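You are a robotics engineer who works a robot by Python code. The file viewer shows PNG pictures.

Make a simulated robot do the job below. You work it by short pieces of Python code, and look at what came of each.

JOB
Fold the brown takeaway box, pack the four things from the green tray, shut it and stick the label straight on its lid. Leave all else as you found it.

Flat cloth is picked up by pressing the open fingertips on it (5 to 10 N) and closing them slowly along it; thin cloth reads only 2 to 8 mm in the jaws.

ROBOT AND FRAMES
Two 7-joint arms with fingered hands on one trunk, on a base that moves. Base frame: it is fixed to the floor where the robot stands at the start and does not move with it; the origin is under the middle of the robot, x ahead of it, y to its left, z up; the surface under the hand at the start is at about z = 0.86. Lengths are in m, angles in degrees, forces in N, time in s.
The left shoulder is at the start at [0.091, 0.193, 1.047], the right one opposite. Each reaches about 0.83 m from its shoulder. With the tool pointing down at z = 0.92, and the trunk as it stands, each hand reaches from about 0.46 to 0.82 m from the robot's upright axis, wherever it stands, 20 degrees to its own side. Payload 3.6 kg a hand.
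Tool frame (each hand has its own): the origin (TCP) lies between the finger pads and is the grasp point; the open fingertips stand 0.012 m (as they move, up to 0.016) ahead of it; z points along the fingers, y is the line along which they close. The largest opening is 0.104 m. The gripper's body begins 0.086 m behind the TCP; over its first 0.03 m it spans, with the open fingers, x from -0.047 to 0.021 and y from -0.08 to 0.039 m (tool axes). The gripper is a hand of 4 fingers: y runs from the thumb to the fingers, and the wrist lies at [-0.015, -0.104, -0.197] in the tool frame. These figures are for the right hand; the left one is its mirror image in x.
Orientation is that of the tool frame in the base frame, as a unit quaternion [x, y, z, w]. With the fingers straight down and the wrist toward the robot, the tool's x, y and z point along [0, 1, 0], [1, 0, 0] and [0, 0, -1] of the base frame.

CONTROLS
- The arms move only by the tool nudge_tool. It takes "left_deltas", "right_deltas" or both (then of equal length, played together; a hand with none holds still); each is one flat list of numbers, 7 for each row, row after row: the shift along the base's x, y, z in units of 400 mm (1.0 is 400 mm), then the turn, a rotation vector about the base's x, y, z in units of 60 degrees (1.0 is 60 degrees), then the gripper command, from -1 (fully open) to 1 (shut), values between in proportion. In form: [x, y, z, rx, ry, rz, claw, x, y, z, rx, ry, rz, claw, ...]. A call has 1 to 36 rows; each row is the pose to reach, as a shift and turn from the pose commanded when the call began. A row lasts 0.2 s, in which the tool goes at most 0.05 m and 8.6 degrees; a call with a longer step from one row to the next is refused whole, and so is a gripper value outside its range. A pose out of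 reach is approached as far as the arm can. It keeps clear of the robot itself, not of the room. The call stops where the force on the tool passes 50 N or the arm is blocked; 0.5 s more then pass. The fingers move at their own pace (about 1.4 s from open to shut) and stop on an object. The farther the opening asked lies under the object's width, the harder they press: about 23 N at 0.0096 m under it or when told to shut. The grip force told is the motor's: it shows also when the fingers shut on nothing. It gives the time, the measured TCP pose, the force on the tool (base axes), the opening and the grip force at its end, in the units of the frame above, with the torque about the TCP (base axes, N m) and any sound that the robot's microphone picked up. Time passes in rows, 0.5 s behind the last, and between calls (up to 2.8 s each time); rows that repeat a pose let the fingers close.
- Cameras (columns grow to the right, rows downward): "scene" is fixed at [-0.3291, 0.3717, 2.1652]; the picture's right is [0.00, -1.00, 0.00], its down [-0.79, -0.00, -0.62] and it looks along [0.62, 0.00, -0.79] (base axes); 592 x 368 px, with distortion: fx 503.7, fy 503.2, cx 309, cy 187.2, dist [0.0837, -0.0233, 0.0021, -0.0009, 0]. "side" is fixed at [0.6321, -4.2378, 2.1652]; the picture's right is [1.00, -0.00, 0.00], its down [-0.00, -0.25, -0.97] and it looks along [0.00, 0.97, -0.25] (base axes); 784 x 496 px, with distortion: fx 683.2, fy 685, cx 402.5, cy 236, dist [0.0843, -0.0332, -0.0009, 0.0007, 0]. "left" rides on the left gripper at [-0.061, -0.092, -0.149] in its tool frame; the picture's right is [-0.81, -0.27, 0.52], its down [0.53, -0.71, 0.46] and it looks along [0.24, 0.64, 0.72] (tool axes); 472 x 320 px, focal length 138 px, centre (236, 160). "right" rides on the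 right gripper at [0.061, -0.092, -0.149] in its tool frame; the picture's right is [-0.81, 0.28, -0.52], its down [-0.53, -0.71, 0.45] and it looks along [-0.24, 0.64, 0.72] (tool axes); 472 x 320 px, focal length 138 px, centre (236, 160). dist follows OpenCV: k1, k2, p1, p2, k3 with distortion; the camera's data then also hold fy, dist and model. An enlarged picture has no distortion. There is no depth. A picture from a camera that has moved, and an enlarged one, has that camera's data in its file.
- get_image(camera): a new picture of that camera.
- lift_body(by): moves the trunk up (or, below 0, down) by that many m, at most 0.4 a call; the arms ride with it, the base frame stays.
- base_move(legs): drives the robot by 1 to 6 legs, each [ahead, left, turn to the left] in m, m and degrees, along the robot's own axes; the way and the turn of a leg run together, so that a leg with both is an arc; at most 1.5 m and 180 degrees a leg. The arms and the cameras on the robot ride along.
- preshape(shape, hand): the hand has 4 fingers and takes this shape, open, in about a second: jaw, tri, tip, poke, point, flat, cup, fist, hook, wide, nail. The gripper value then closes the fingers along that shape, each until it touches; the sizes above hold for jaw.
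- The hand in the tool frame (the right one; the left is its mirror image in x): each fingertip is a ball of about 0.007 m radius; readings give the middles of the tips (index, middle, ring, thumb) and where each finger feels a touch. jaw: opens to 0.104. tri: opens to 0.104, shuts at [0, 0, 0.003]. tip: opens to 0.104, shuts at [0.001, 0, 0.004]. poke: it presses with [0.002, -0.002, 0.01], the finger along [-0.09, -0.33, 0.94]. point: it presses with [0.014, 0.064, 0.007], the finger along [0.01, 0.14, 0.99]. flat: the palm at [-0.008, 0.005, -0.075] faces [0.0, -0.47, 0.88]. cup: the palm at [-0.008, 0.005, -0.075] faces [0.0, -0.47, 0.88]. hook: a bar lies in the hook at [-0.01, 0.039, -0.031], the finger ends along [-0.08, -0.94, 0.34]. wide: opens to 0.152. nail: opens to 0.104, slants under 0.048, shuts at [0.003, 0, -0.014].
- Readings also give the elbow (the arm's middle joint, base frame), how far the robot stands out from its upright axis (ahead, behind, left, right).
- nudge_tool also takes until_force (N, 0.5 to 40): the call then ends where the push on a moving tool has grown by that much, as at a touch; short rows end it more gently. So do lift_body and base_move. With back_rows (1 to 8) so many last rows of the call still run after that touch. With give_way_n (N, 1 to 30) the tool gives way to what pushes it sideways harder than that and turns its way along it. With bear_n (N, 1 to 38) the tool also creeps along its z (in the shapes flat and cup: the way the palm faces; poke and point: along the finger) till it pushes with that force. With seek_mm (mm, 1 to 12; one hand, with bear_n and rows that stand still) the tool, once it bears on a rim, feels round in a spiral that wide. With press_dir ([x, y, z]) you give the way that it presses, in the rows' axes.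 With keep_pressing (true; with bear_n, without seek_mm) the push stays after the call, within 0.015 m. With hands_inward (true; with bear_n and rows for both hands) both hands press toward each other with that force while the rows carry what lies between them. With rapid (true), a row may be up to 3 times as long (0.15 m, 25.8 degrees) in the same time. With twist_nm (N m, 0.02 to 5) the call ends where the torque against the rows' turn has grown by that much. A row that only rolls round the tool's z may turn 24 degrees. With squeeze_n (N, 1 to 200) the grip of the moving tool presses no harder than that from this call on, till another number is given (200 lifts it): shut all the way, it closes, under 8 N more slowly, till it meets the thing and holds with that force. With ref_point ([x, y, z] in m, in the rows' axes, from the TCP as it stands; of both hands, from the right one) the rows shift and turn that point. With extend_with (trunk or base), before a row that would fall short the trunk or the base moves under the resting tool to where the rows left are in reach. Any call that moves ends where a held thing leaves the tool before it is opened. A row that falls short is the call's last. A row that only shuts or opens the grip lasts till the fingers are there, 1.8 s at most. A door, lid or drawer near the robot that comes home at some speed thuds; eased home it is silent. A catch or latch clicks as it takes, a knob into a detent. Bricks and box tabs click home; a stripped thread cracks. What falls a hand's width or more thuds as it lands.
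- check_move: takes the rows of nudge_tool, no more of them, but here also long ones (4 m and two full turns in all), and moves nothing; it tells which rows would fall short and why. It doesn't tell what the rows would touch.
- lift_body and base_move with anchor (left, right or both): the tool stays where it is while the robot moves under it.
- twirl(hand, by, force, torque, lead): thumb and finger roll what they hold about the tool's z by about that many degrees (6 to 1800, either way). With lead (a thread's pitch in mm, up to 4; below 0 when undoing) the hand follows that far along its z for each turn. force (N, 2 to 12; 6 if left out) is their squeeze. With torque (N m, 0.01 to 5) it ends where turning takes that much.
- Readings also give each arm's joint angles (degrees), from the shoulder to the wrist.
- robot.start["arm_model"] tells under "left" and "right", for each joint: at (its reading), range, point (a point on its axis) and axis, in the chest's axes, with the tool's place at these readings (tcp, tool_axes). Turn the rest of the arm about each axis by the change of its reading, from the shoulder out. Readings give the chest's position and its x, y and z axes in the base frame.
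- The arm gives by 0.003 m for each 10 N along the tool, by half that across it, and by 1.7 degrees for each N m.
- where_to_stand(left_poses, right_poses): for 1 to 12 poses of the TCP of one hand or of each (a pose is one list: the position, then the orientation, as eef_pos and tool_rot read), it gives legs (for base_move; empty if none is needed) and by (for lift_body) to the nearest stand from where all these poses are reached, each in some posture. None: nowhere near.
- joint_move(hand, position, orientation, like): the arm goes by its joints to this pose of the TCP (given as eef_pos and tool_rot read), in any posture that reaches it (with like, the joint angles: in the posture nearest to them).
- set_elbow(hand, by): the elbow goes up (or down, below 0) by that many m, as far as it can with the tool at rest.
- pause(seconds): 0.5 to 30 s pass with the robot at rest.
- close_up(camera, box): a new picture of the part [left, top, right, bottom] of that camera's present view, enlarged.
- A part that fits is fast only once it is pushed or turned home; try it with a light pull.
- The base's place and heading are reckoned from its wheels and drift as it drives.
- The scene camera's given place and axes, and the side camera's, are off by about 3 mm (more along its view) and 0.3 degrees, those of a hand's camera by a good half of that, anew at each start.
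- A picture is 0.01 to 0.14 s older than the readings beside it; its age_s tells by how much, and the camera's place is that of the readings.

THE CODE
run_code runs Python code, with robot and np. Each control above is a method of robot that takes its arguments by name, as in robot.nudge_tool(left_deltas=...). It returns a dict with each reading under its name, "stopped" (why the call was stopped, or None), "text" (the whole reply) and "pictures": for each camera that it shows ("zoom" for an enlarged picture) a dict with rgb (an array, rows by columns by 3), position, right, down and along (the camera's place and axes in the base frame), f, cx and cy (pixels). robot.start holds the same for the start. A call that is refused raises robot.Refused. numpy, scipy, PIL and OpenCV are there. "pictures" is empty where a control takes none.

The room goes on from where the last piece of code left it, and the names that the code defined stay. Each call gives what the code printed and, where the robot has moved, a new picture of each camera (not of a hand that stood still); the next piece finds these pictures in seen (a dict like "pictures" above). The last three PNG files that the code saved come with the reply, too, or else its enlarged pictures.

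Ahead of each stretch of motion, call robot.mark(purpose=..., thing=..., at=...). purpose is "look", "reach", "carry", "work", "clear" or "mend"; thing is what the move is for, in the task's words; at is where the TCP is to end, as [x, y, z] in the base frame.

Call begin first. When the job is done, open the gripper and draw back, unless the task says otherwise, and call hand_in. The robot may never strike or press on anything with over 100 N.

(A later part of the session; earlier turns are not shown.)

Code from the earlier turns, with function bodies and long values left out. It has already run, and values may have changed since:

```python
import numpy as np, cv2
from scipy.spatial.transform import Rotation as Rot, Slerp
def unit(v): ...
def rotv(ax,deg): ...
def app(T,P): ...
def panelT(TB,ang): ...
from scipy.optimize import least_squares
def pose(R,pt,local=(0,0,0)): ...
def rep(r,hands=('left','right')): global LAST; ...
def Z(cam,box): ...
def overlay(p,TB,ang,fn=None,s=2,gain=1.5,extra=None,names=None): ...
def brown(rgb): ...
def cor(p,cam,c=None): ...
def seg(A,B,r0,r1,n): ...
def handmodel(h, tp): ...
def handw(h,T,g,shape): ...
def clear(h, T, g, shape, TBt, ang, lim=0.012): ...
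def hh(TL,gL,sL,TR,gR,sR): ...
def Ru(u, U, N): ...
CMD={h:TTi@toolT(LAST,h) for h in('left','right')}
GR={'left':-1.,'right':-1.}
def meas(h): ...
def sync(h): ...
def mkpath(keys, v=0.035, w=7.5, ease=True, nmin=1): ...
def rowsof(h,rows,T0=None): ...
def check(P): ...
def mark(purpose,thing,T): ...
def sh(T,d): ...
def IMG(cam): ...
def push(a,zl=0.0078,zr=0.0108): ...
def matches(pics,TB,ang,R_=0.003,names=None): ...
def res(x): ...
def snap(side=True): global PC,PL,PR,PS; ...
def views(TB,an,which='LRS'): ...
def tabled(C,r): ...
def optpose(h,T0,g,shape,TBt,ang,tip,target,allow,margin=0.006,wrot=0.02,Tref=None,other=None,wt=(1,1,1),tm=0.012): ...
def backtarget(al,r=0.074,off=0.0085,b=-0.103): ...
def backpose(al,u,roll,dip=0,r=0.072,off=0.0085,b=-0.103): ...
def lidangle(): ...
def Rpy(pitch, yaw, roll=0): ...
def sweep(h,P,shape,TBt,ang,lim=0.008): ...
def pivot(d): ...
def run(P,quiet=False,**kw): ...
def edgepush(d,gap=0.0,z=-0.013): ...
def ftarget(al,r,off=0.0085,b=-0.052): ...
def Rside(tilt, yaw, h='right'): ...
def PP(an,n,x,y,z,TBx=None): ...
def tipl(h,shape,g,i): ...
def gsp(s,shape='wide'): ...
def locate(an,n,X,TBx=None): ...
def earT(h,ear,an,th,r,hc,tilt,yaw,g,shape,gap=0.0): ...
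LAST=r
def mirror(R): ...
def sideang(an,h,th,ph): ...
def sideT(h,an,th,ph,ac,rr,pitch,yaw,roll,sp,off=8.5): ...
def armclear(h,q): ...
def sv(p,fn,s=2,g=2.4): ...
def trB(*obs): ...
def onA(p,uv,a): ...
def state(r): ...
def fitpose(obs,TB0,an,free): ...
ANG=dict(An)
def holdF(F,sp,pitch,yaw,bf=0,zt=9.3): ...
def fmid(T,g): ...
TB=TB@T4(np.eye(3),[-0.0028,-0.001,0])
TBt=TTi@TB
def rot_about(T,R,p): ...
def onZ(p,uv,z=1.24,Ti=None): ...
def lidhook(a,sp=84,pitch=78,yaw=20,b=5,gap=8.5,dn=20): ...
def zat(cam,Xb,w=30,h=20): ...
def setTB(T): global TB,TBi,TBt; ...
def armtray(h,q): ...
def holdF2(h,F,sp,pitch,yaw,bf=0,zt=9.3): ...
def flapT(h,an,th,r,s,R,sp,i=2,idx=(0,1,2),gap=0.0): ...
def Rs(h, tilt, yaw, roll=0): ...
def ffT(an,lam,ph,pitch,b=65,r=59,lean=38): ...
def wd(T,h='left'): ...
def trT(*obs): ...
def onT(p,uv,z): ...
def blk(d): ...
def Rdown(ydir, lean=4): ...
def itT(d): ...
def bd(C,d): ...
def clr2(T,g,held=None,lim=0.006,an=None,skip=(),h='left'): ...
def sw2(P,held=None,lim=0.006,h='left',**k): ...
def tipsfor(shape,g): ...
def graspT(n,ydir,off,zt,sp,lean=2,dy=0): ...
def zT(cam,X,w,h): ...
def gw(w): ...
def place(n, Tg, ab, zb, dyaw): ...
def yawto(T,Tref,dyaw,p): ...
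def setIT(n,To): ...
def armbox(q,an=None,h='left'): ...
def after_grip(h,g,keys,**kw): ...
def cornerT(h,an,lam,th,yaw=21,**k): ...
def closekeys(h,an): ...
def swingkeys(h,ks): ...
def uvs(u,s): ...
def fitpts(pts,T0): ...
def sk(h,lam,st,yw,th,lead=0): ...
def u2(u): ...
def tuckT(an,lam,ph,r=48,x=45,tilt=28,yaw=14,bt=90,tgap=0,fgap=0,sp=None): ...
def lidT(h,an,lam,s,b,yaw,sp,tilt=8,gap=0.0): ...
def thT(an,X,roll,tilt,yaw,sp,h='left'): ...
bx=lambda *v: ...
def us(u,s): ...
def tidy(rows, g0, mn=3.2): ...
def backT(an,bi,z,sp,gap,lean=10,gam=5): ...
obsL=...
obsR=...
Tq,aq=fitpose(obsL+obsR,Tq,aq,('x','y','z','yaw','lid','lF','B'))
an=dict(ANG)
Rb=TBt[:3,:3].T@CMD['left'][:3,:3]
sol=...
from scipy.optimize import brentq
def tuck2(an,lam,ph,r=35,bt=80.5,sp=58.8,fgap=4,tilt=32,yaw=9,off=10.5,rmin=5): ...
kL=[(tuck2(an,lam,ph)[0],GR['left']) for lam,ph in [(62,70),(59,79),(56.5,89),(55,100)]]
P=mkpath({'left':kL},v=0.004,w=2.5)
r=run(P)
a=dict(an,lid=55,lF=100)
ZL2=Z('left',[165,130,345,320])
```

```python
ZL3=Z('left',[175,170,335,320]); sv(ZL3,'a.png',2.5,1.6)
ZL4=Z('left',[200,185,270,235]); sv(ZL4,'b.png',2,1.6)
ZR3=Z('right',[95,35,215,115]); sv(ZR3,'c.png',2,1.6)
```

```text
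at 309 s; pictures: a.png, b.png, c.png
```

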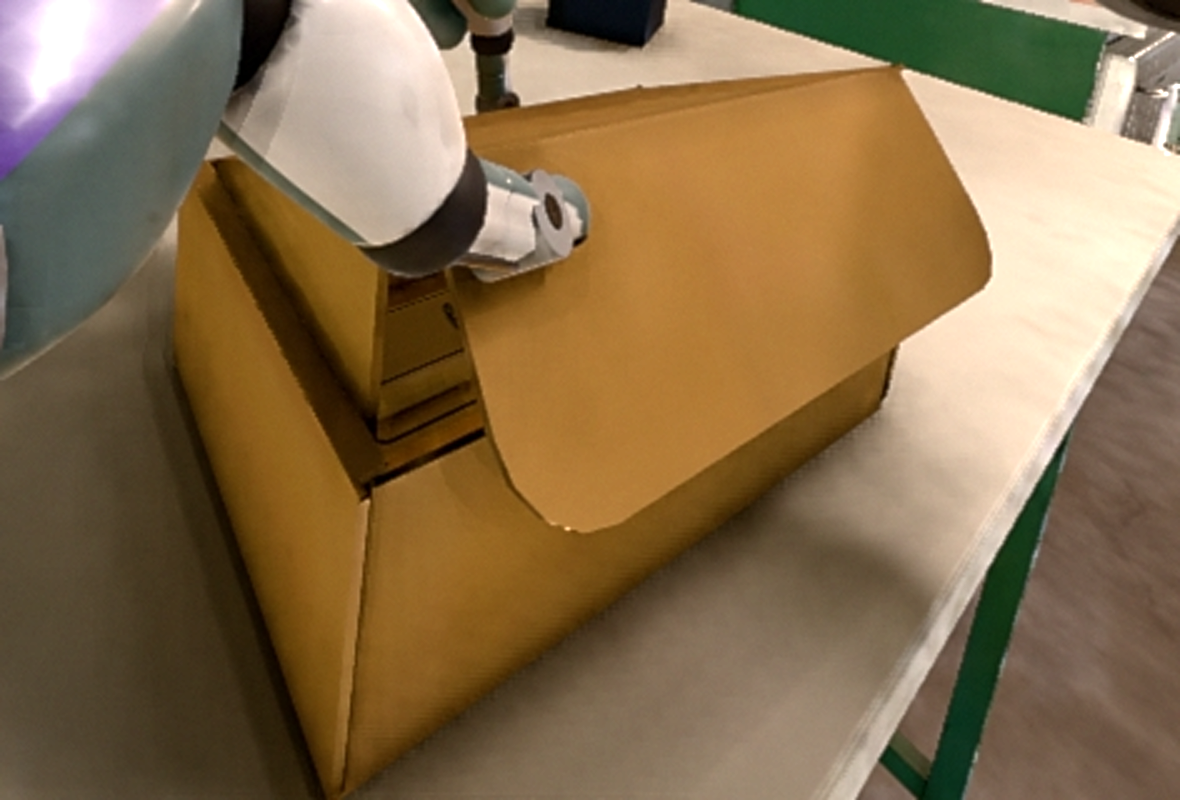

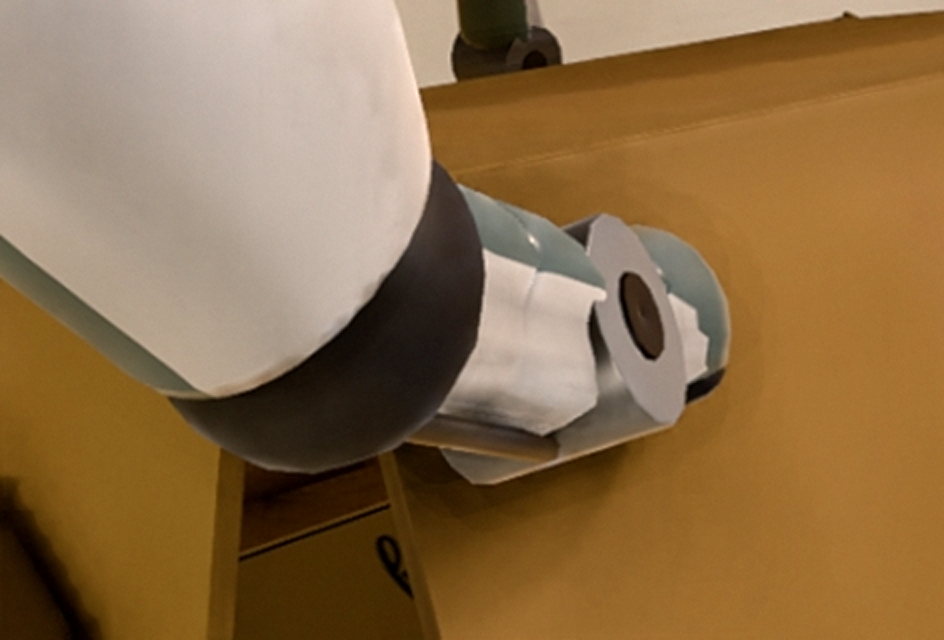

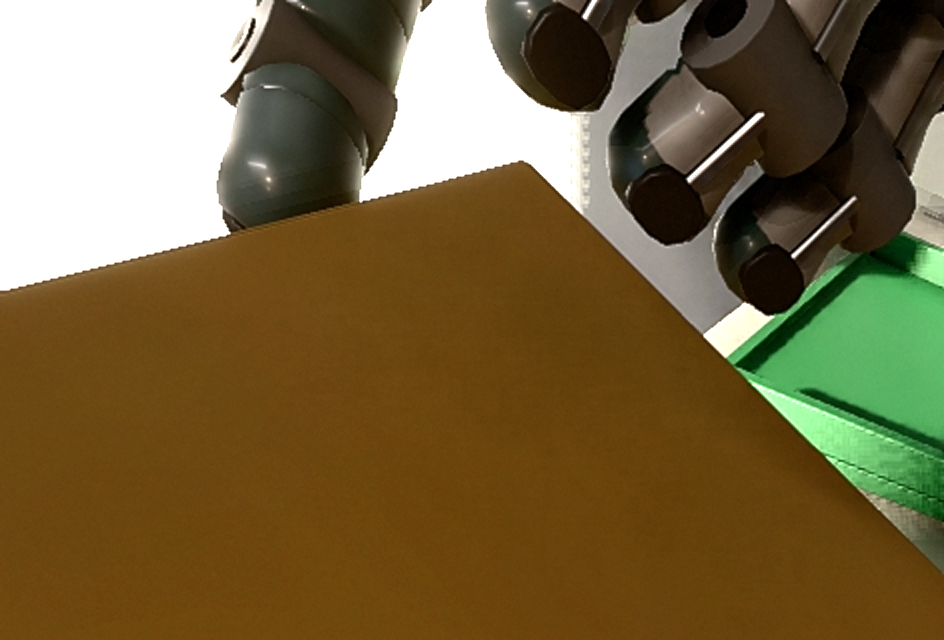

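```python
obsL=[(ZL3,'base',(-78.4,121.3,82.4),us((358,503),2.5)),(ZL3,'base',(78.4,121.3,0),us((175,368),2.5)),(ZL3,'base',(-78.4,-121.3,0),us((885,402),2.5)),(ZL3,'lid',(308.8,-110.2,-1.2),us((902,66),2.5)),(ZL3,'lF',[(384.2,-80,-1.2),(384.2,80,-1.2)],us((760,436),2.5)),(ZL3,'lF',[(320,105.2,-1.2),(360,105.2,-1.2)],us((478,370),2.5)),(ZL3,'lid',[(308.8,110,-1.2),(308.8,-110,-1.2)],us((560,133),2.5)),(ZL3,'base',[(-78.4,121.3,0),(-78.4,121.3,80)],us((331,780),2.5))]
obsR=[(PR,'base',(78.4,121.3,82.4),us((613,331),2.5)),(ZR3,'lid',(308.8,110.2,-1.2),us((524,162),2)),(PR,'lid',[(308.8,110,-1.2),(308.8,-110,-1.2)],us((20,236),2.5)),(PR,'B',[(158.5,110,-1.2),(158.5,-110,-1.2)],us((480,760),2.5))]
Tq,aq=fitpose(obsL+obsR,TB,dict(an,lid=64,lF=75),('x','y','z','yaw','lid','lF','B'))
setTB(Tq); ANG.update(lid=aq['lid'],lF=aq['lF'],B=aq['B']); an=dict(ANG)
Xt=app(meas('left'),np.array(LAST['left_fingertips'][3]))
print(locate(an,'lF',Xt).round(1),(app(np.linalg.inv(TBt),Xt)*1e3).round(1))
def geo(lam,P,off=9.5):
    c=np.array([77-151*np.sin(np.radians(lam)),81+151*np.cos(np.radians(lam))]); d=P-c; D=np.hypot(*d)
    if D<=off: return None
    r=np.sqrt(D*D-off*off); th=np.degrees(np.arctan2(-d[0],d[1]))%360+np.degrees(np.arctan2(off,r)); return th-lam,r
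def Mf(ph): return np.clip(0.0041*(ph-46),0,0.21)
def Ef(ph): x=np.linspace(46,max(ph,46),30); return np.trapezoid(Mf(x),np.radians(x))
def simf(path,lam,mu,Rc,Ro,n=40):
    path=np.array(path,float); s=np.r_[0,np.cumsum(np.linalg.norm(np.diff(path,axis=0),axis=1))]; out=[]
    ph,r=geo(lam,path[0])
    for t in np.linspace(0,s[-1],n*3)[1:]:
        Pn=np.array([np.interp(t,s,path[:,i]) for i in (0,1)]); Fn=Mf(ph)/(max(r,3)/1e3); best=None
        for dl in np.linspace(-0.6,0.6,61):
            q=geo(lam+dl,Pn)
            if q is None: continue
            c=Ef(q[0])+np.radians(dl)*(Rc if dl>0 else -Ro)+mu*Fn*abs(q[1]-r)/1e3+1e-9*abs(dl)
            if best is None or c<best[0]: best=(c,dl,q)
        lam+=best[1]; ph,r=best[2]; out.append((lam,ph,r))
    return np.array(out)
def thumbP(lam,ph,r,off=9.5):
    t=np.radians(lam+ph); return np.array([77-151*np.sin(np.radians(lam))-r*np.sin(t)+off*np.cos(t),81+151*np.cos(np.radians(lam))+r*np.cos(t)+off*np.sin(t)])
for mu,Rc,Ro in [(0.3,0.05,0.03),(0.3,0.1,0.05),(0.3,0.2,0.05),(0.7,0.1,0.05),(0.7,0.05,0.2),(1,0.1,0.1)]:
    o=simf([thumbP(65,63,35),thumbP(62,70,35),thumbP(59,79,35),thumbP(56.5,89,35),thumbP(55,100,35)-[6,0]],65,mu,Rc,Ro); print('last push',mu,Rc,Ro,o[-1].round(1))
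```

```text
{'lid': np.float64(63.9), 'lF': np.float64(74.7), 'B': np.float64(91.2)} pos [131.6 -28.   -1. ] rot [ 0.    0.   -4.45] res [ 1.3  0.6 -2.4 -3.8 -0.9  2.5  0.3 -1.6 -0.3  0.4  0.1  1.2 -0.7  0.2 -0.6  0.7 -0.7  0.1]
[323.9  78.4  -8.6] [-78.1  78.4 138.4]
last push 0.3 0.05 0.03 [68.9 47.   8.9]
last push 0.3 0.1 0.05 [68.9 48.   8.9]
last push 0.3 0.2 0.05 [68.7 50.4  9. ]
last push 0.7 0.1 0.05 [64.3 78.1 15.5]
last push 0.7 0.05 0.2 [68.9 47.   8.9]
last push 1 0.1 0.1 [63.1 81.3 18.4]
at 309 s; pictures: none, as the robot has not moved
```

```python
def simf(path,lam,mu,Rc,Ro,n=200):
    path=np.array(path,float); s=np.r_[0,np.cumsum(np.linalg.norm(np.diff(path,axis=0),axis=1))]; out=[]
    ph,r=geo(lam,path[0]); xs=np.linspace(0,200,2001); EE=np.cumsum(Mf(xs))*np.radians(0.1)
    dl=np.linspace(-0.5,0.5,501)
    for t in np.linspace(0,s[-1],n)[1:]:
        Pn=np.array([np.interp(t,s,path[:,i]) for i in (0,1)]); Fn=Mf(ph)/(max(r,3)/1e3)
        L=np.radians(lam+dl); dx=Pn[0]-77+151*np.sin(L); dz=Pn[1]-81-151*np.cos(L); rr=np.sqrt(np.maximum(dx*dx+dz*dz-9.5**2,1)); pp=np.degrees(np.arctan2(-dx,dz))%360+np.degrees(np.arctan2(9.5,rr))-lam-dl
        c=np.interp(pp,xs,EE)+np.radians(dl)*np.where(dl>0,Rc,-Ro)+mu*Fn*np.abs(rr-r)/1e3; i=c.argmin()
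        lam+=dl[i]; ph,r=pp[i],rr[i]; out.append((lam,ph,r))
    return np.array(out)
for l0 in (46,50):
  for name,path in {'A':[thumbP(l0,46,64),thumbP(l0,60,58),thumbP(l0,75,51),thumbP(l0+1,90,47),thumbP(l0+3,102,46),thumbP(l0+5,113,46)],
                    'B':[thumbP(l0,46,56),thumbP(l0,60,52),thumbP(l0,75,49),thumbP(l0+1,90,48),thumbP(l0+3,102,48),thumbP(l0+5,113,48)]}.items():
    print(l0,name,np.round(path).tolist())
    for mu,Rc,Ro in [(0.3,0.05,0.0),(0.3,0.1,0.05),(0.3,0.2,0.05),(0.6,0.05,0.05),(0.6,0.1,0.05),(0.6,0.1,0.2),(1,0.1,0.1)]:
        o=simf(path,l0,mu,Rc,Ro); print('   ',mu,Rc,Ro,'end',o[-1].round(1),'max lid',o[:,0].max().round(1))
```

```text
46 A [[-96.0, 193.0], [-90.0, 179.0], [-80.0, 168.0], [-72.0, 156.0], [-68.0, 144.0], [-62.0, 134.0]]
    0.3 0.05 0.0 end [ 65.2 174.1   3.2] max lid 68.4
    0.3 0.1 0.05 end [ 65.2 173.5   3.4] max lid 68.4
    0.3 0.2 0.05 end [ 48.7 112.6  52.1] max lid 48.7
    0.6 0.05 0.05 end [ 65.4 187.5   1. ] max lid 68.4
    0.6 0.1 0.05 end [ 49.5 112.7  49.9] max lid 49.5
    0.6 0.1 0.2 end [ 49.6 112.7  49.6] max lid 49.6
    1 0.1 0.1 end [ 49.  112.6  51.2] max lid 49.0
46 B [[-88.0, 193.0], [-84.0, 181.0], [-79.0, 169.0], [-73.0, 155.0], [-69.0, 143.0], [-63.0, 133.0]]
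    0.3 0.05 0.0 end [ 65.9 169.1   4.3] max lid 69.1
    0.3 0.1 0.05 end [ 65.8 167.5   4.6] max lid 69.1
    0.3 0.2 0.05 end [ 49.6 112.8  51.6] max lid 49.6
    0.6 0.05 0.05 end [ 66.2 188.4   1. ] max lid 69.1
    0.6 0.1 0.05 end [ 50.6 112.9  48.9] max lid 50.6
    0.6 0.1 0.2 end [ 50.6 112.9  48.9] max lid 50.6
    1 0.1 0.1 end [ 50.6 112.9  49.1] max lid 50.6
50 A [[-103.0, 181.0], [-96.0, 167.0], [-86.0, 157.0], [-77.0, 145.0], [-72.0, 134.0], [-66.0, 125.0]]
    0.3 0.05 0.0 end [ 69.2 174.1   3.2] max lid 72.4
    0.3 0.1 0.05 end [ 69.2 173.5   3.4] max lid 72.4
    0.3 0.2 0.05 end [ 52.7 112.6  52.1] max lid 52.7
    0.6 0.05 0.05 end [ 69.4 187.5   1. ] max lid 72.4
    0.6 0.1 0.05 end [ 53.5 112.7  49.9] max lid 53.5
    0.6 0.1 0.2 end [ 53.6 112.7  49.6] max lid 53.6
    1 0.1 0.1 end [ 53.  112.6  51.2] max lid 53.0
50 B [[-95.0, 182.0], [-91.0, 169.0], [-84.0, 158.0], [-78.0, 145.0], [-72.0, 132.0], [-66.0, 123.0]]
    0.3 0.05 0.0 end [ 69.9 169.1   4.3] max lid 73.1
    0.3 0.1 0.05 end [ 69.8 167.5   4.6] max lid 73.1
    0.3 0.2 0.05 end [ 53.6 112.8  51.6] max lid 53.6
    0.6 0.05 0.05 end [ 70.2 188.4   1. ] max lid 73.1
    0.6 0.1 0.05 end [ 54.6 112.9  48.9] max lid 54.6
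    0.6 0.1 0.2 end [ 54.6 112.9  48.9] max lid 54.6
    1 0.1 0.1 end [ 54.6 112.9  49.1] max lid 54.6
at 309 s; pictures: none, as the robot has not moved
```

```python
def tuckrel(an0,T0,lam,ph,extra,roll=None):
    # move the thumb with its point of the flap; extra = mm deeper toward the lid's hinge
    tl=tipl('left','jaw',GR['left'],3); a=dict(an0,lid=lam,lF=ph)
    D=panelT(TBt,a)['lF']@np.linalg.inv(panelT(TBt,an0)['lF'])
    X0=app(meas('left'),tl); X1=app(D,X0)
    hinge=PP(a,'lid',157.9,78,0); u=unit(hinge-X1)
    dr=(lam+ph-an0['lid']-an0['lF']) if roll is None else roll
    R=TBt[:3,:3]@rotv((0,1,0),-dr)@TBt[:3,:3].T@T0[:3,:3]
    return pose(R,app(T0,tl)+X1-X0+u*extra/1e3,tl),a
ks=[(63.5,81,1.2),(61.5,87,2.3),(58,92,3.1),(55,96,3.6)]
kL=[tuckrel(an,CMD['left'],*k) for k in ks]
for T,a in kL: print((T[:3,3]*1e3).round(1),clear('left',T,GR['left'],'jaw',TBt,a,0.010),int(wd(T)),hh(T,GR['left'],'jaw',meas('right'),GR['right'],'jaw'))
P=mkpath({'left':[(T,GR['left']) for T,a in kL]},v=0.004,w=2.2); check(P)
mark('work','front flap of the lid',kL[-1][0])
r=run(P); rep(r,('right',))
snap(); a=kL[-1][1]
ZL3=Z('left',[165,140,345,320]); 
overlay(ZL3,TB,a,'a.png',s=2.5); overlay(PR,TB,a,'b.png',s=2.5); overlay(PS,TB,a,'c.png',s=1.7);
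```

```text
[ 90.1  54.1 156.9] lF:tht-6 lF:thm+2 lid:thm+3 lid:tht+3 321 95(tip2,prox)
[ 92.5  54.  161.8] lF:tht-7 lF:thm+0 lid:thm+2 lid:tht+2 324 95(tip2,prox)
[ 97.3  53.6 169.6] lF:tht-8 lF:thm+0 lid:thm+2 lid:tht+2 325 94(tip2,prox)
[101.6  53.2 176. ] lF:tht-7 lF:thm-1 lid:thm+2 lid:tht+2 327 93(tip2,prox)
10 rows: ['every row is in reach']
t 311.2 stopped: None
left T-pos [ 97.3  53.  176.8] F [-9.2  3.1  4.9] w 0.044 gf 0.0 q [49.9, 65.1, -47.3, 126.1, 35.5, 6.2, 56.7] elb [-200.  466.  211.]
  | left_touch: [-, -, -, [0.0041, -0.0324, 0.0116]]
  | right_touch: [[0.0074, 0.048, 0.0066], -, -, [0.005, -0.0473, 0.0052]]
  | left joints allow a turn about the tool's z of: [300.0, -150.0]
  err left [-4.3 -0.3  0.8] [-0.3  1.  -0.3]
t 311.2 stopped: None
right T-pos [221.6 -19.5  65.1] F [ 8.  -2.4 -0.1] w 0.0844 gf 1.6 q [89.9, 14.1, -50.9, 52.2, 92.1, -83.5, -51.8] elb [  -1. -251.  224.]
  | left_touch: [-, -, -, [0.0041, -0.0324, 0.0116]]
  | right_touch: [[0.0074, 0.048, 0.0066], -, -, [0.005, -0.0473, 0.0052]]
  | left joints allow a turn about the tool's z of: [300.0, -150.0]
at 311 s; pictures: scene, left, side, a.png, b.png, c.png
```

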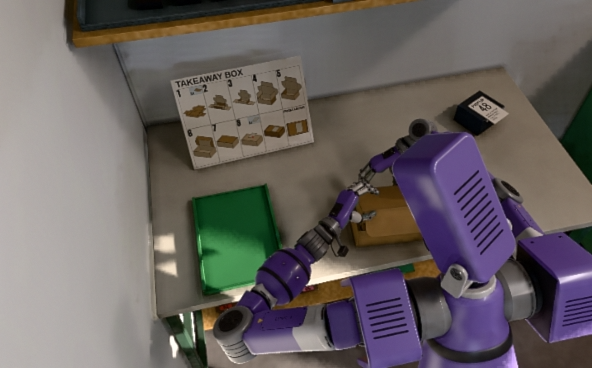

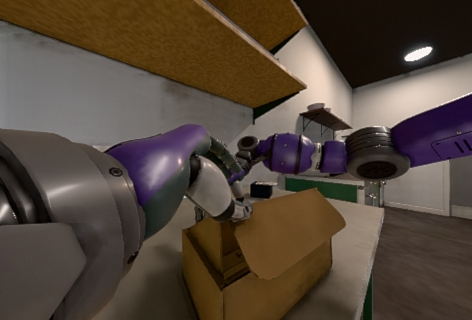

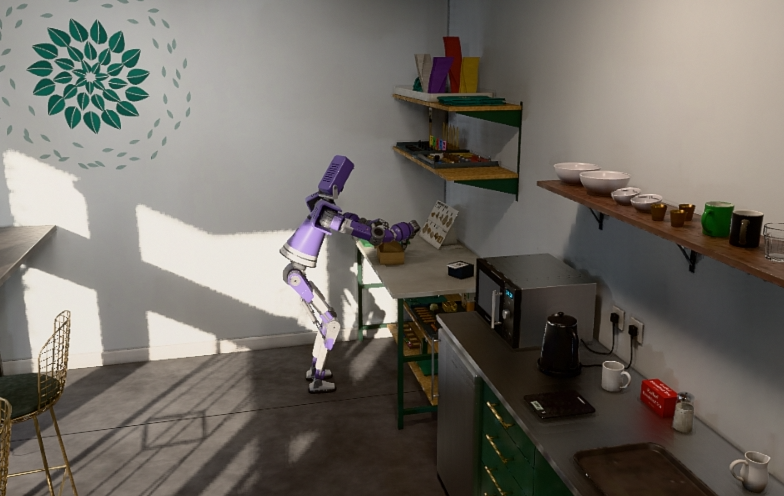

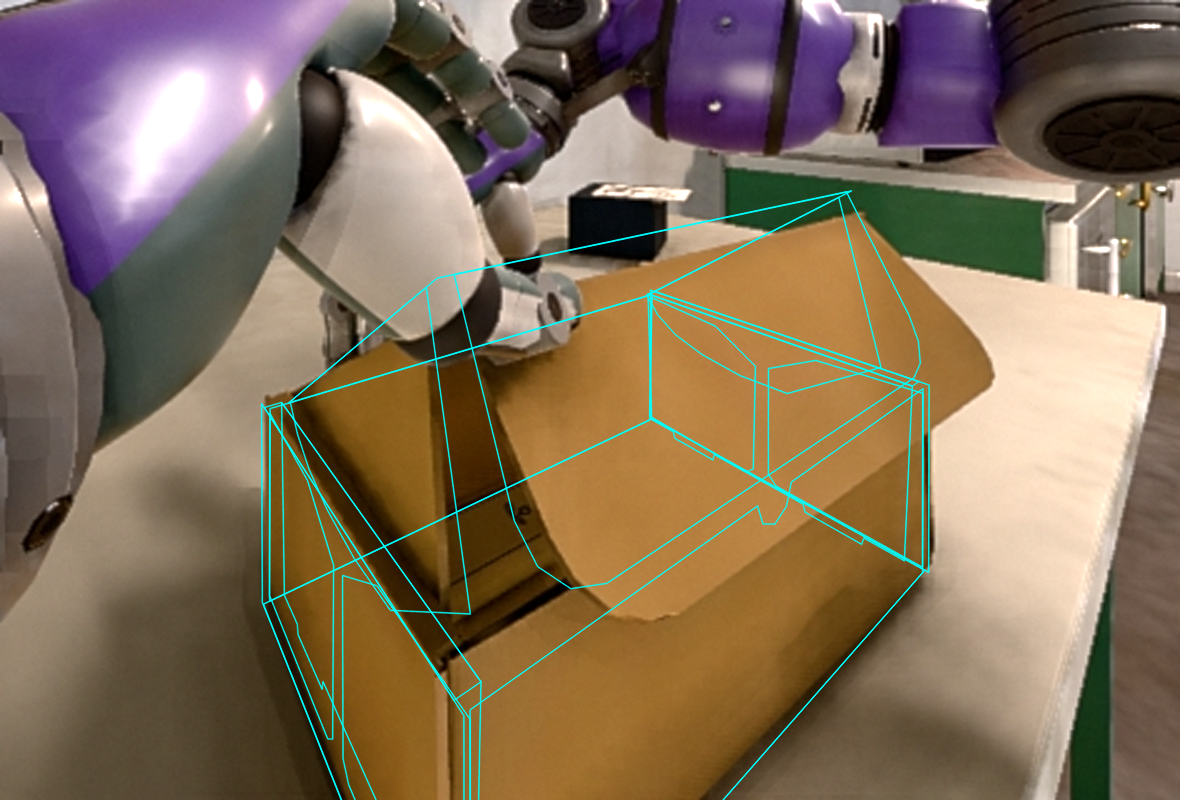

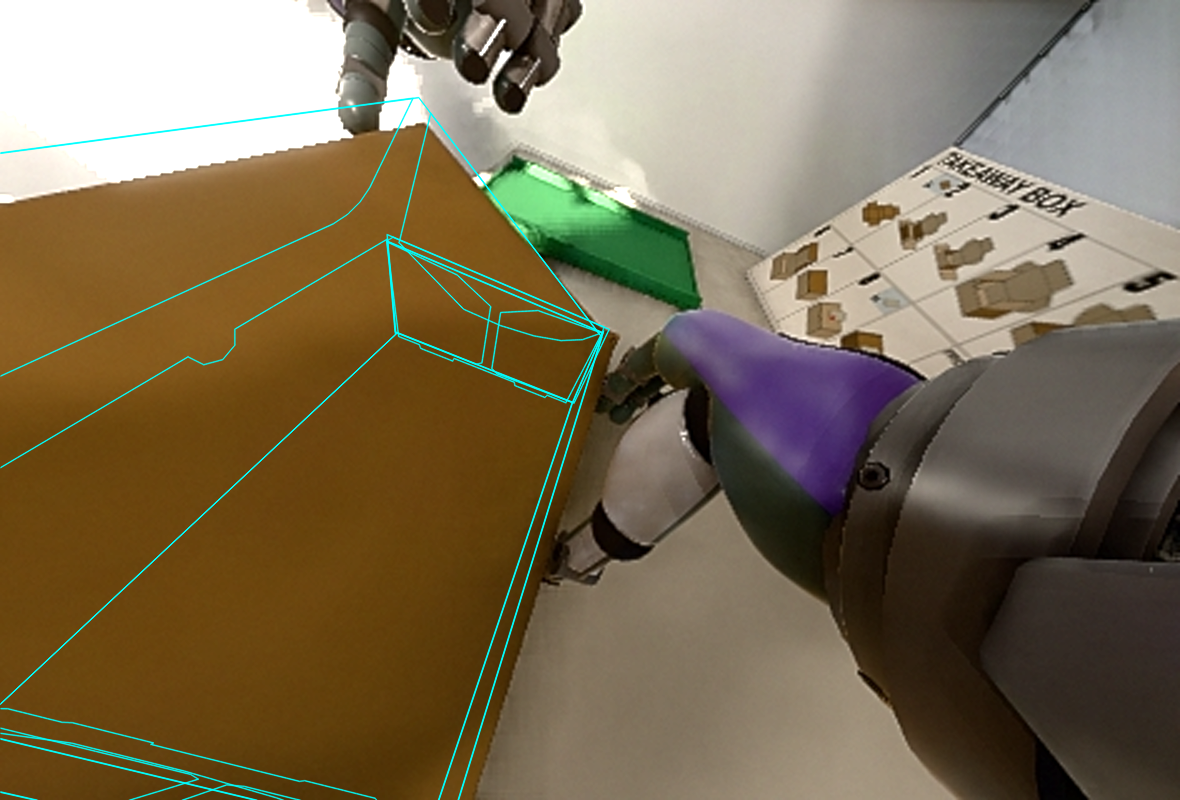

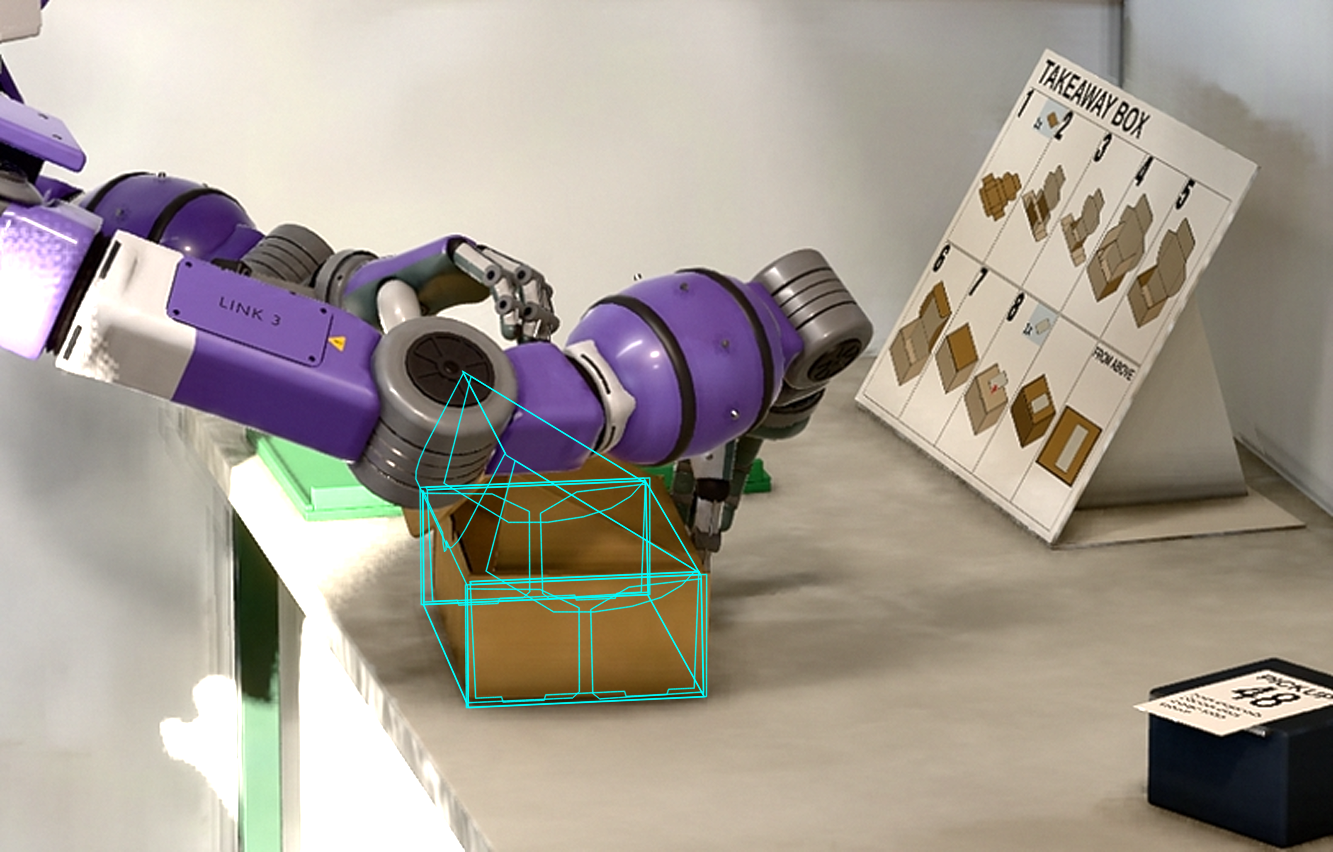

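```python
ZL3=Z('left',[170,170,360,320]); sv(ZL3,'a.png',2.5,1.6)
ZS=Z('side',[365,235,415,270]); sv(ZS,'b.png',1.6,1.4)
ZR3=Z('right',[95,25,215,105]); sv(ZR3,'c.png',2,1.6)
```

```text
at 311 s; pictures: a.png, b.png, c.png
```

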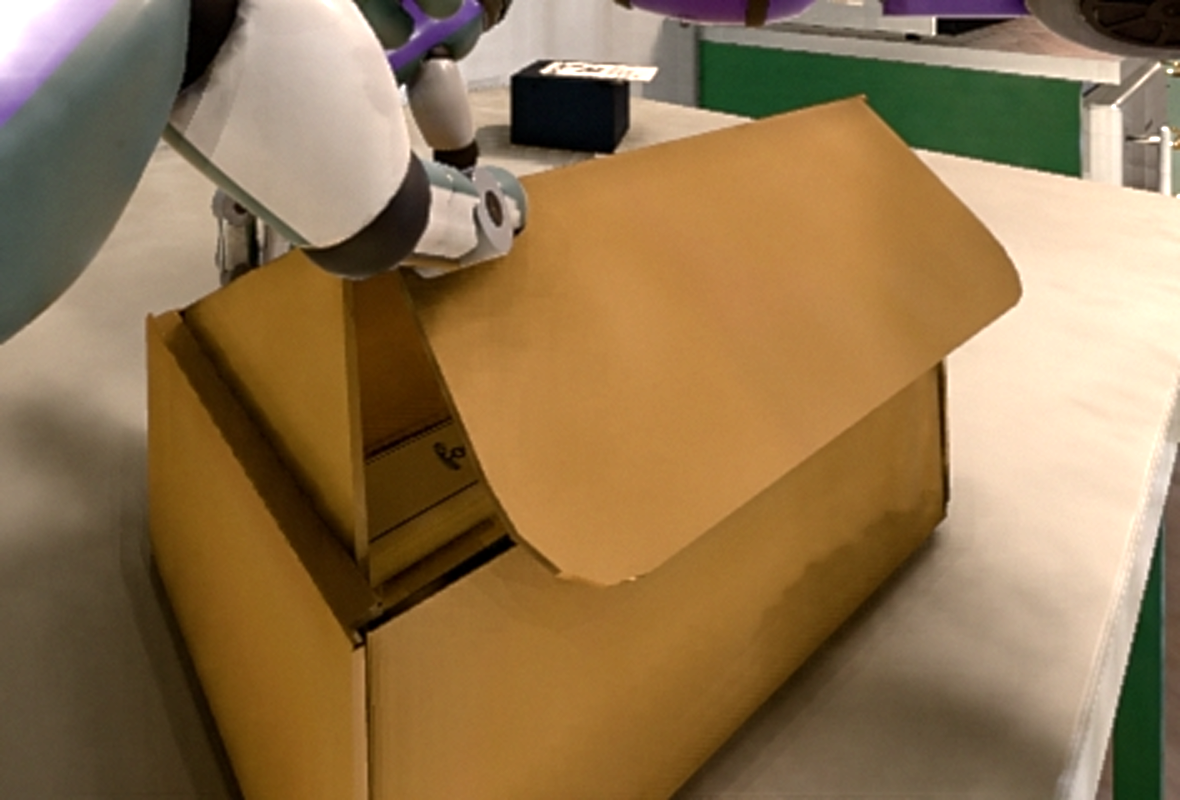

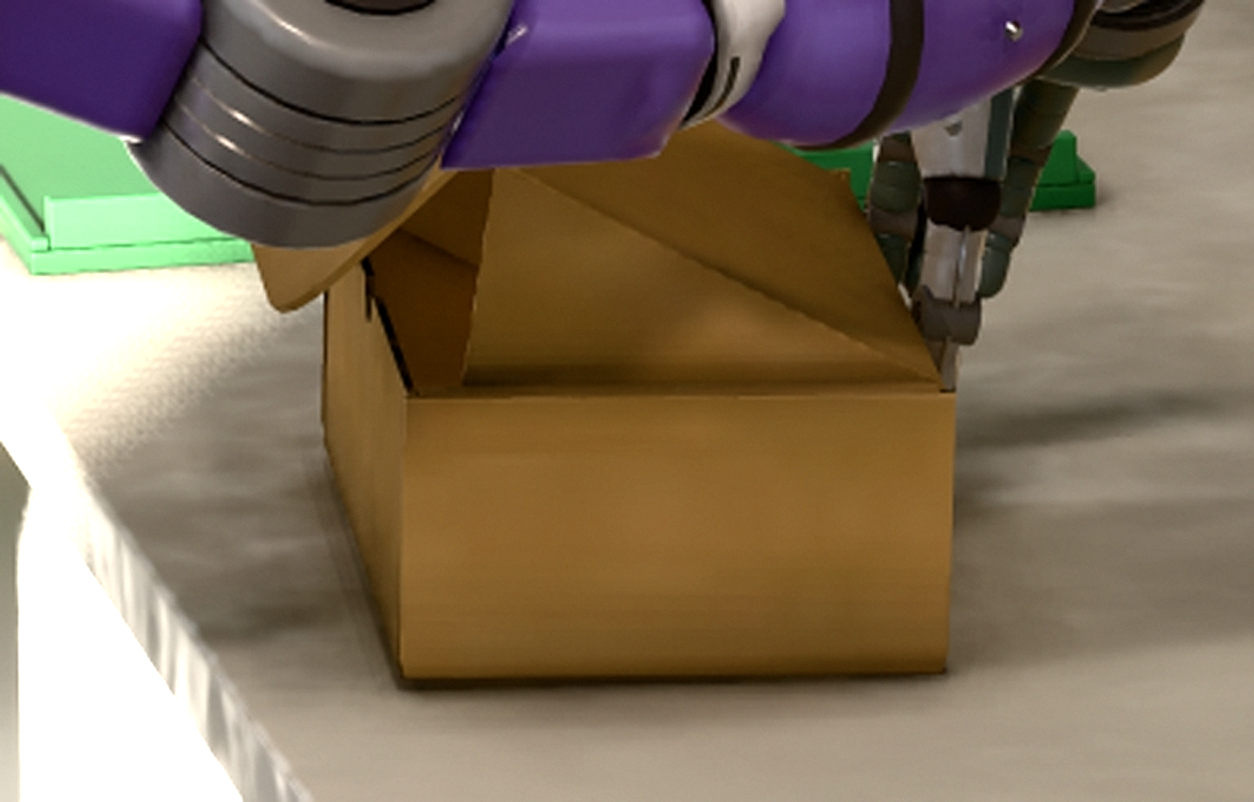

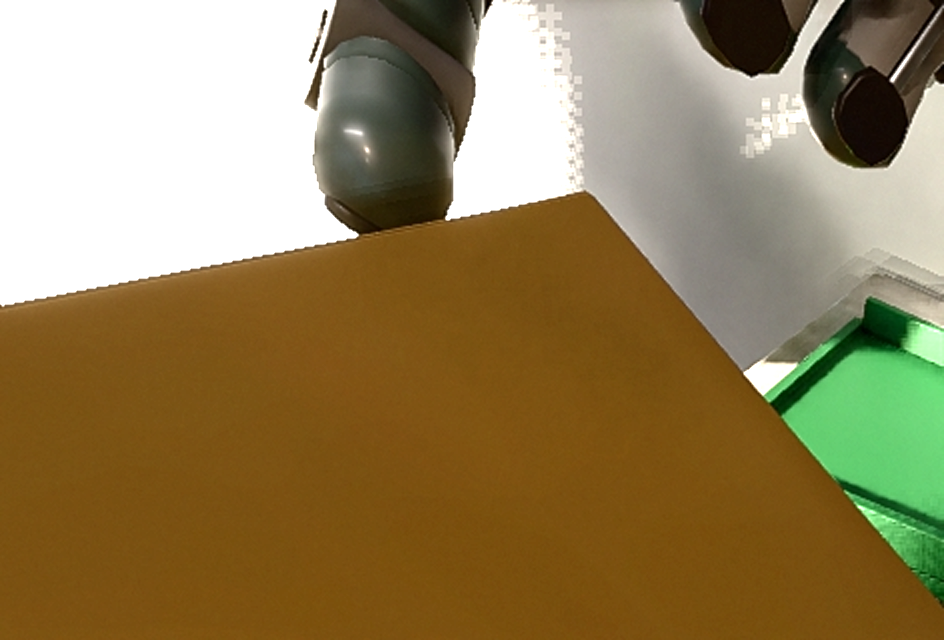

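```python
T0=CMD['left']
kL=[sh(T0,(-0.008,0.001,0.003)),sh(T0,(-0.017,0.005,0.008)),sh(T0,(-0.028,0.018,0.018))]
P=mkpath({'left':kL},v=[0.004,0.006,0.012],w=3)
mark('mend','front flap of the lid (regrip with the thumb pad)',kL[-1])
r=run(P); rep(r,('right',))
snap()
ZL3=Z('left',[165,150,365,320]); sv(ZL3,'a.png',2.5,1.6)
ZS=Z('side',[365,235,415,270]); sv(ZS,'b.png',1.6,1.4); sv(PR,'c.png',2.5,1.6)
```

```text
t 313.2 stopped: None
left T-pos [ 72.9  71.3 193.2] F [ 0.2  0.3 -0.4] w 0.0442 gf 0.1 q [39.2, 70.7, -36.8, 131.9, 38.1, 7.4, 54.9] elb [-231.  481.  228.]
  | right_touch: [[0.0132, 0.05, 0.0058], -, -, -]
  | left joints allow a turn about the tool's z of: [250.0, -30.0]
  err left [-0.7  0.1 -0.8] [-0.1  0.3 -0.2]
t 313.2 stopped: None
right T-pos [220.1 -16.8  64.4] F [ 0.2 -0.4 -0.3] w 0.0861 gf 0.0 q [89.8, 14.0, -51.0, 52.3, 92.3, -83.9, -52.1] elb [  -1. -251.  224.]
  | right_touch: [[0.0132, 0.05, 0.0058], -, -, -]
  | left joints allow a turn about the tool's z of: [250.0, -30.0]
at 313 s; pictures: scene, left, side, a.png, b.png, c.png
```

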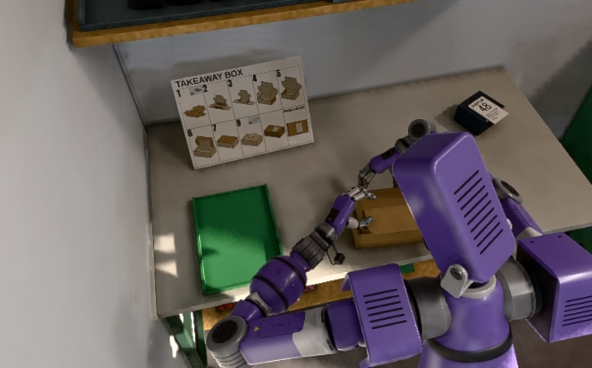

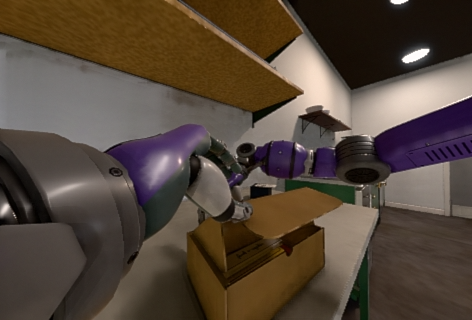

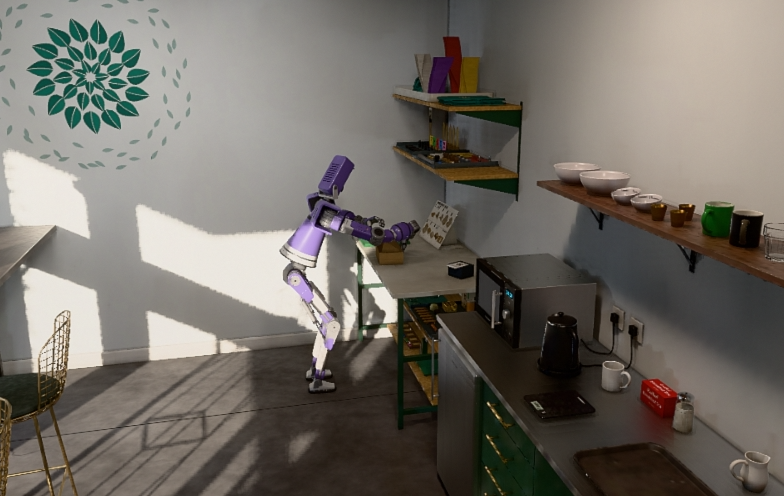

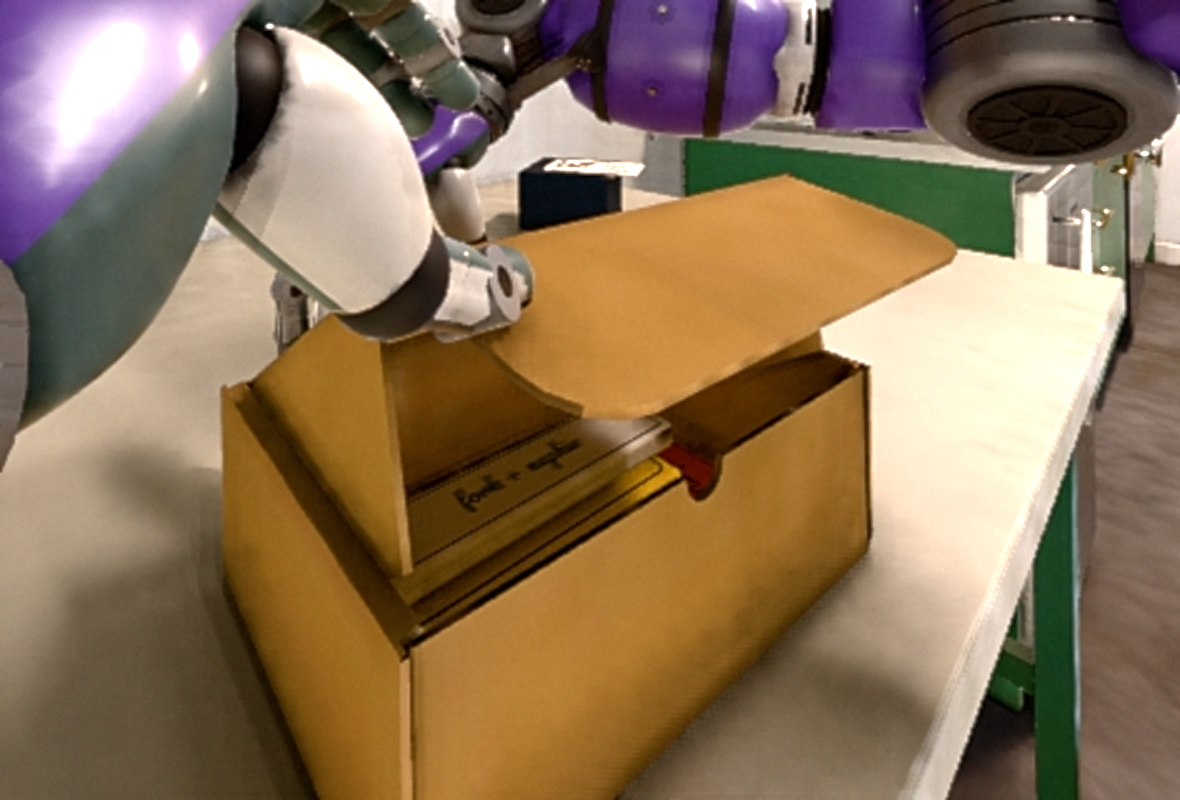

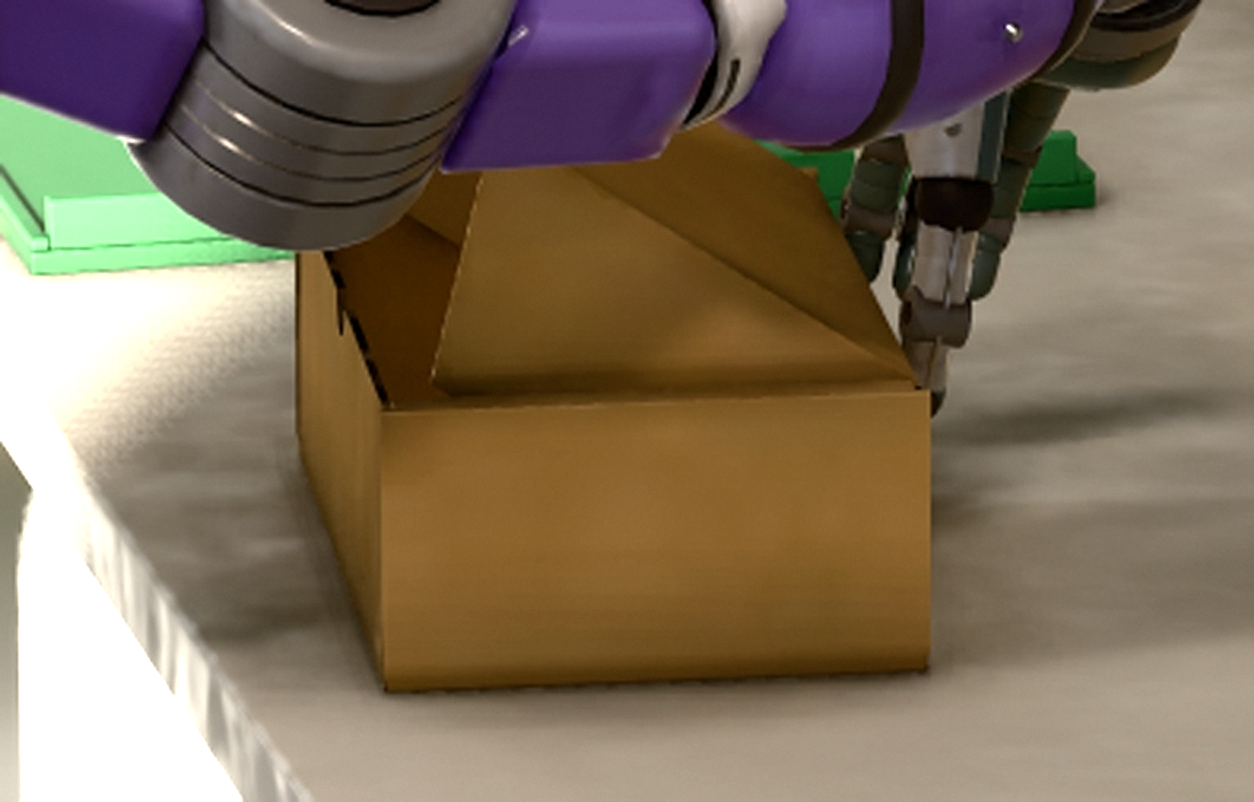

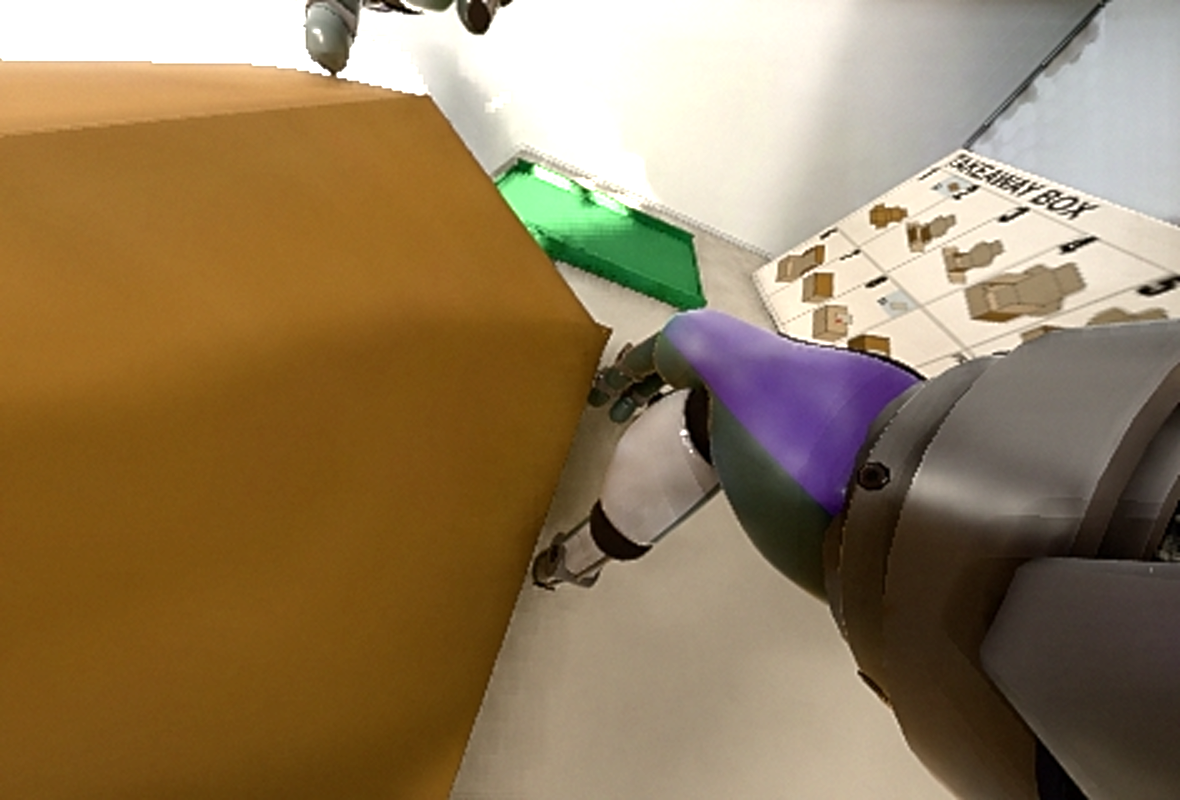

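```python
obsL=[(ZL3,'base',(-78.4,121.3,82.4),us((400,660),2.5)),(ZL3,'base',(78.4,121.3,82.4),us((221,386),2.5)),(ZL3,'base',(78.4,121.3,0),us((224,575),2.5)),(ZL3,'base',(-78.4,-121.3,0),us((871,538),2.5)),(ZL3,'base',(-78.4,-121.3,82.4),us((870,365),2.5)),(ZL3,'lid',(308.8,-110.2,-1.2),us((788,174),2.5)),(ZL3,'lF',[(384.2,-80,-1.2),(384.2,80,-1.2)],us((800,338),2.5)),(ZL3,'lF',[(320,105.2,0),(360,105.2,0)],us((500,358),2.5)),(ZL3,'lL',(277,181.7,-1.2),us((403,575),2.5)),(ZL3,'F',(-147.9,0,0),us((700,499),2.5))]
obsR=[(PR,'base',(78.4,121.3,82.4),us((612,329),2.5)),(PR,'lid',(308.8,110.2,-1.2),us((429,95),2.5)),(PR,'lid',[(308.8,110,-1.2),(308.8,-110,-1.2)],us((20,134),2.5)),(PR,'B',[(158.5,110,-1.2),(158.5,-110,-1.2)],us((460,760),2.5)),(PR,'lF',[(384.2,-80,-1.2),(384.2,80,-1.2)],us((60,61),2.5))]
Tq,aq=fitpose(obsL+obsR,TB,dict(an,lid=54,lF=46),('x','y','z','yaw','lid','lF','B','F'))
setTB(Tq); ANG.update(lid=aq['lid'],lF=aq['lF'],B=aq['B'],F=aq['F']); an=dict(ANG)
Xt=app(meas('left'),np.array(LAST['left_fingertips'][3]))
print(locate(an,'lF',Xt).round(1),locate(an,'B',app(meas('right'),np.array(LAST['right_fingertips']))).round(1))
```

```text
{'lid': np.float64(55.0), 'lF': np.float64(45.5), 'B': np.float64(91.3), 'F': np.float64(90.8)} pos [129.3 -25.7  -0.3] rot [ 0.    0.   -5.14] res [ 0.8 -0.3 -1.  -0.9 -1.4 -0.4 -0.1  4.1 -0.7 -0.4  0.9 -0.8  0.5  0.3  2.2 -0.4  0.9 -1.4  0.6 -0.6  0.   0.6 -0.6 -0.7  0.2]
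[341.3  94.1 -12.6] [[143.6  68.3  -8. ]
 [138.6  65.8 -24.7]
 [136.9  66.7 -42.3]
 [134.5 -33.1 -11.2]]
at 313 s; pictures: none, as the robot has not moved
```

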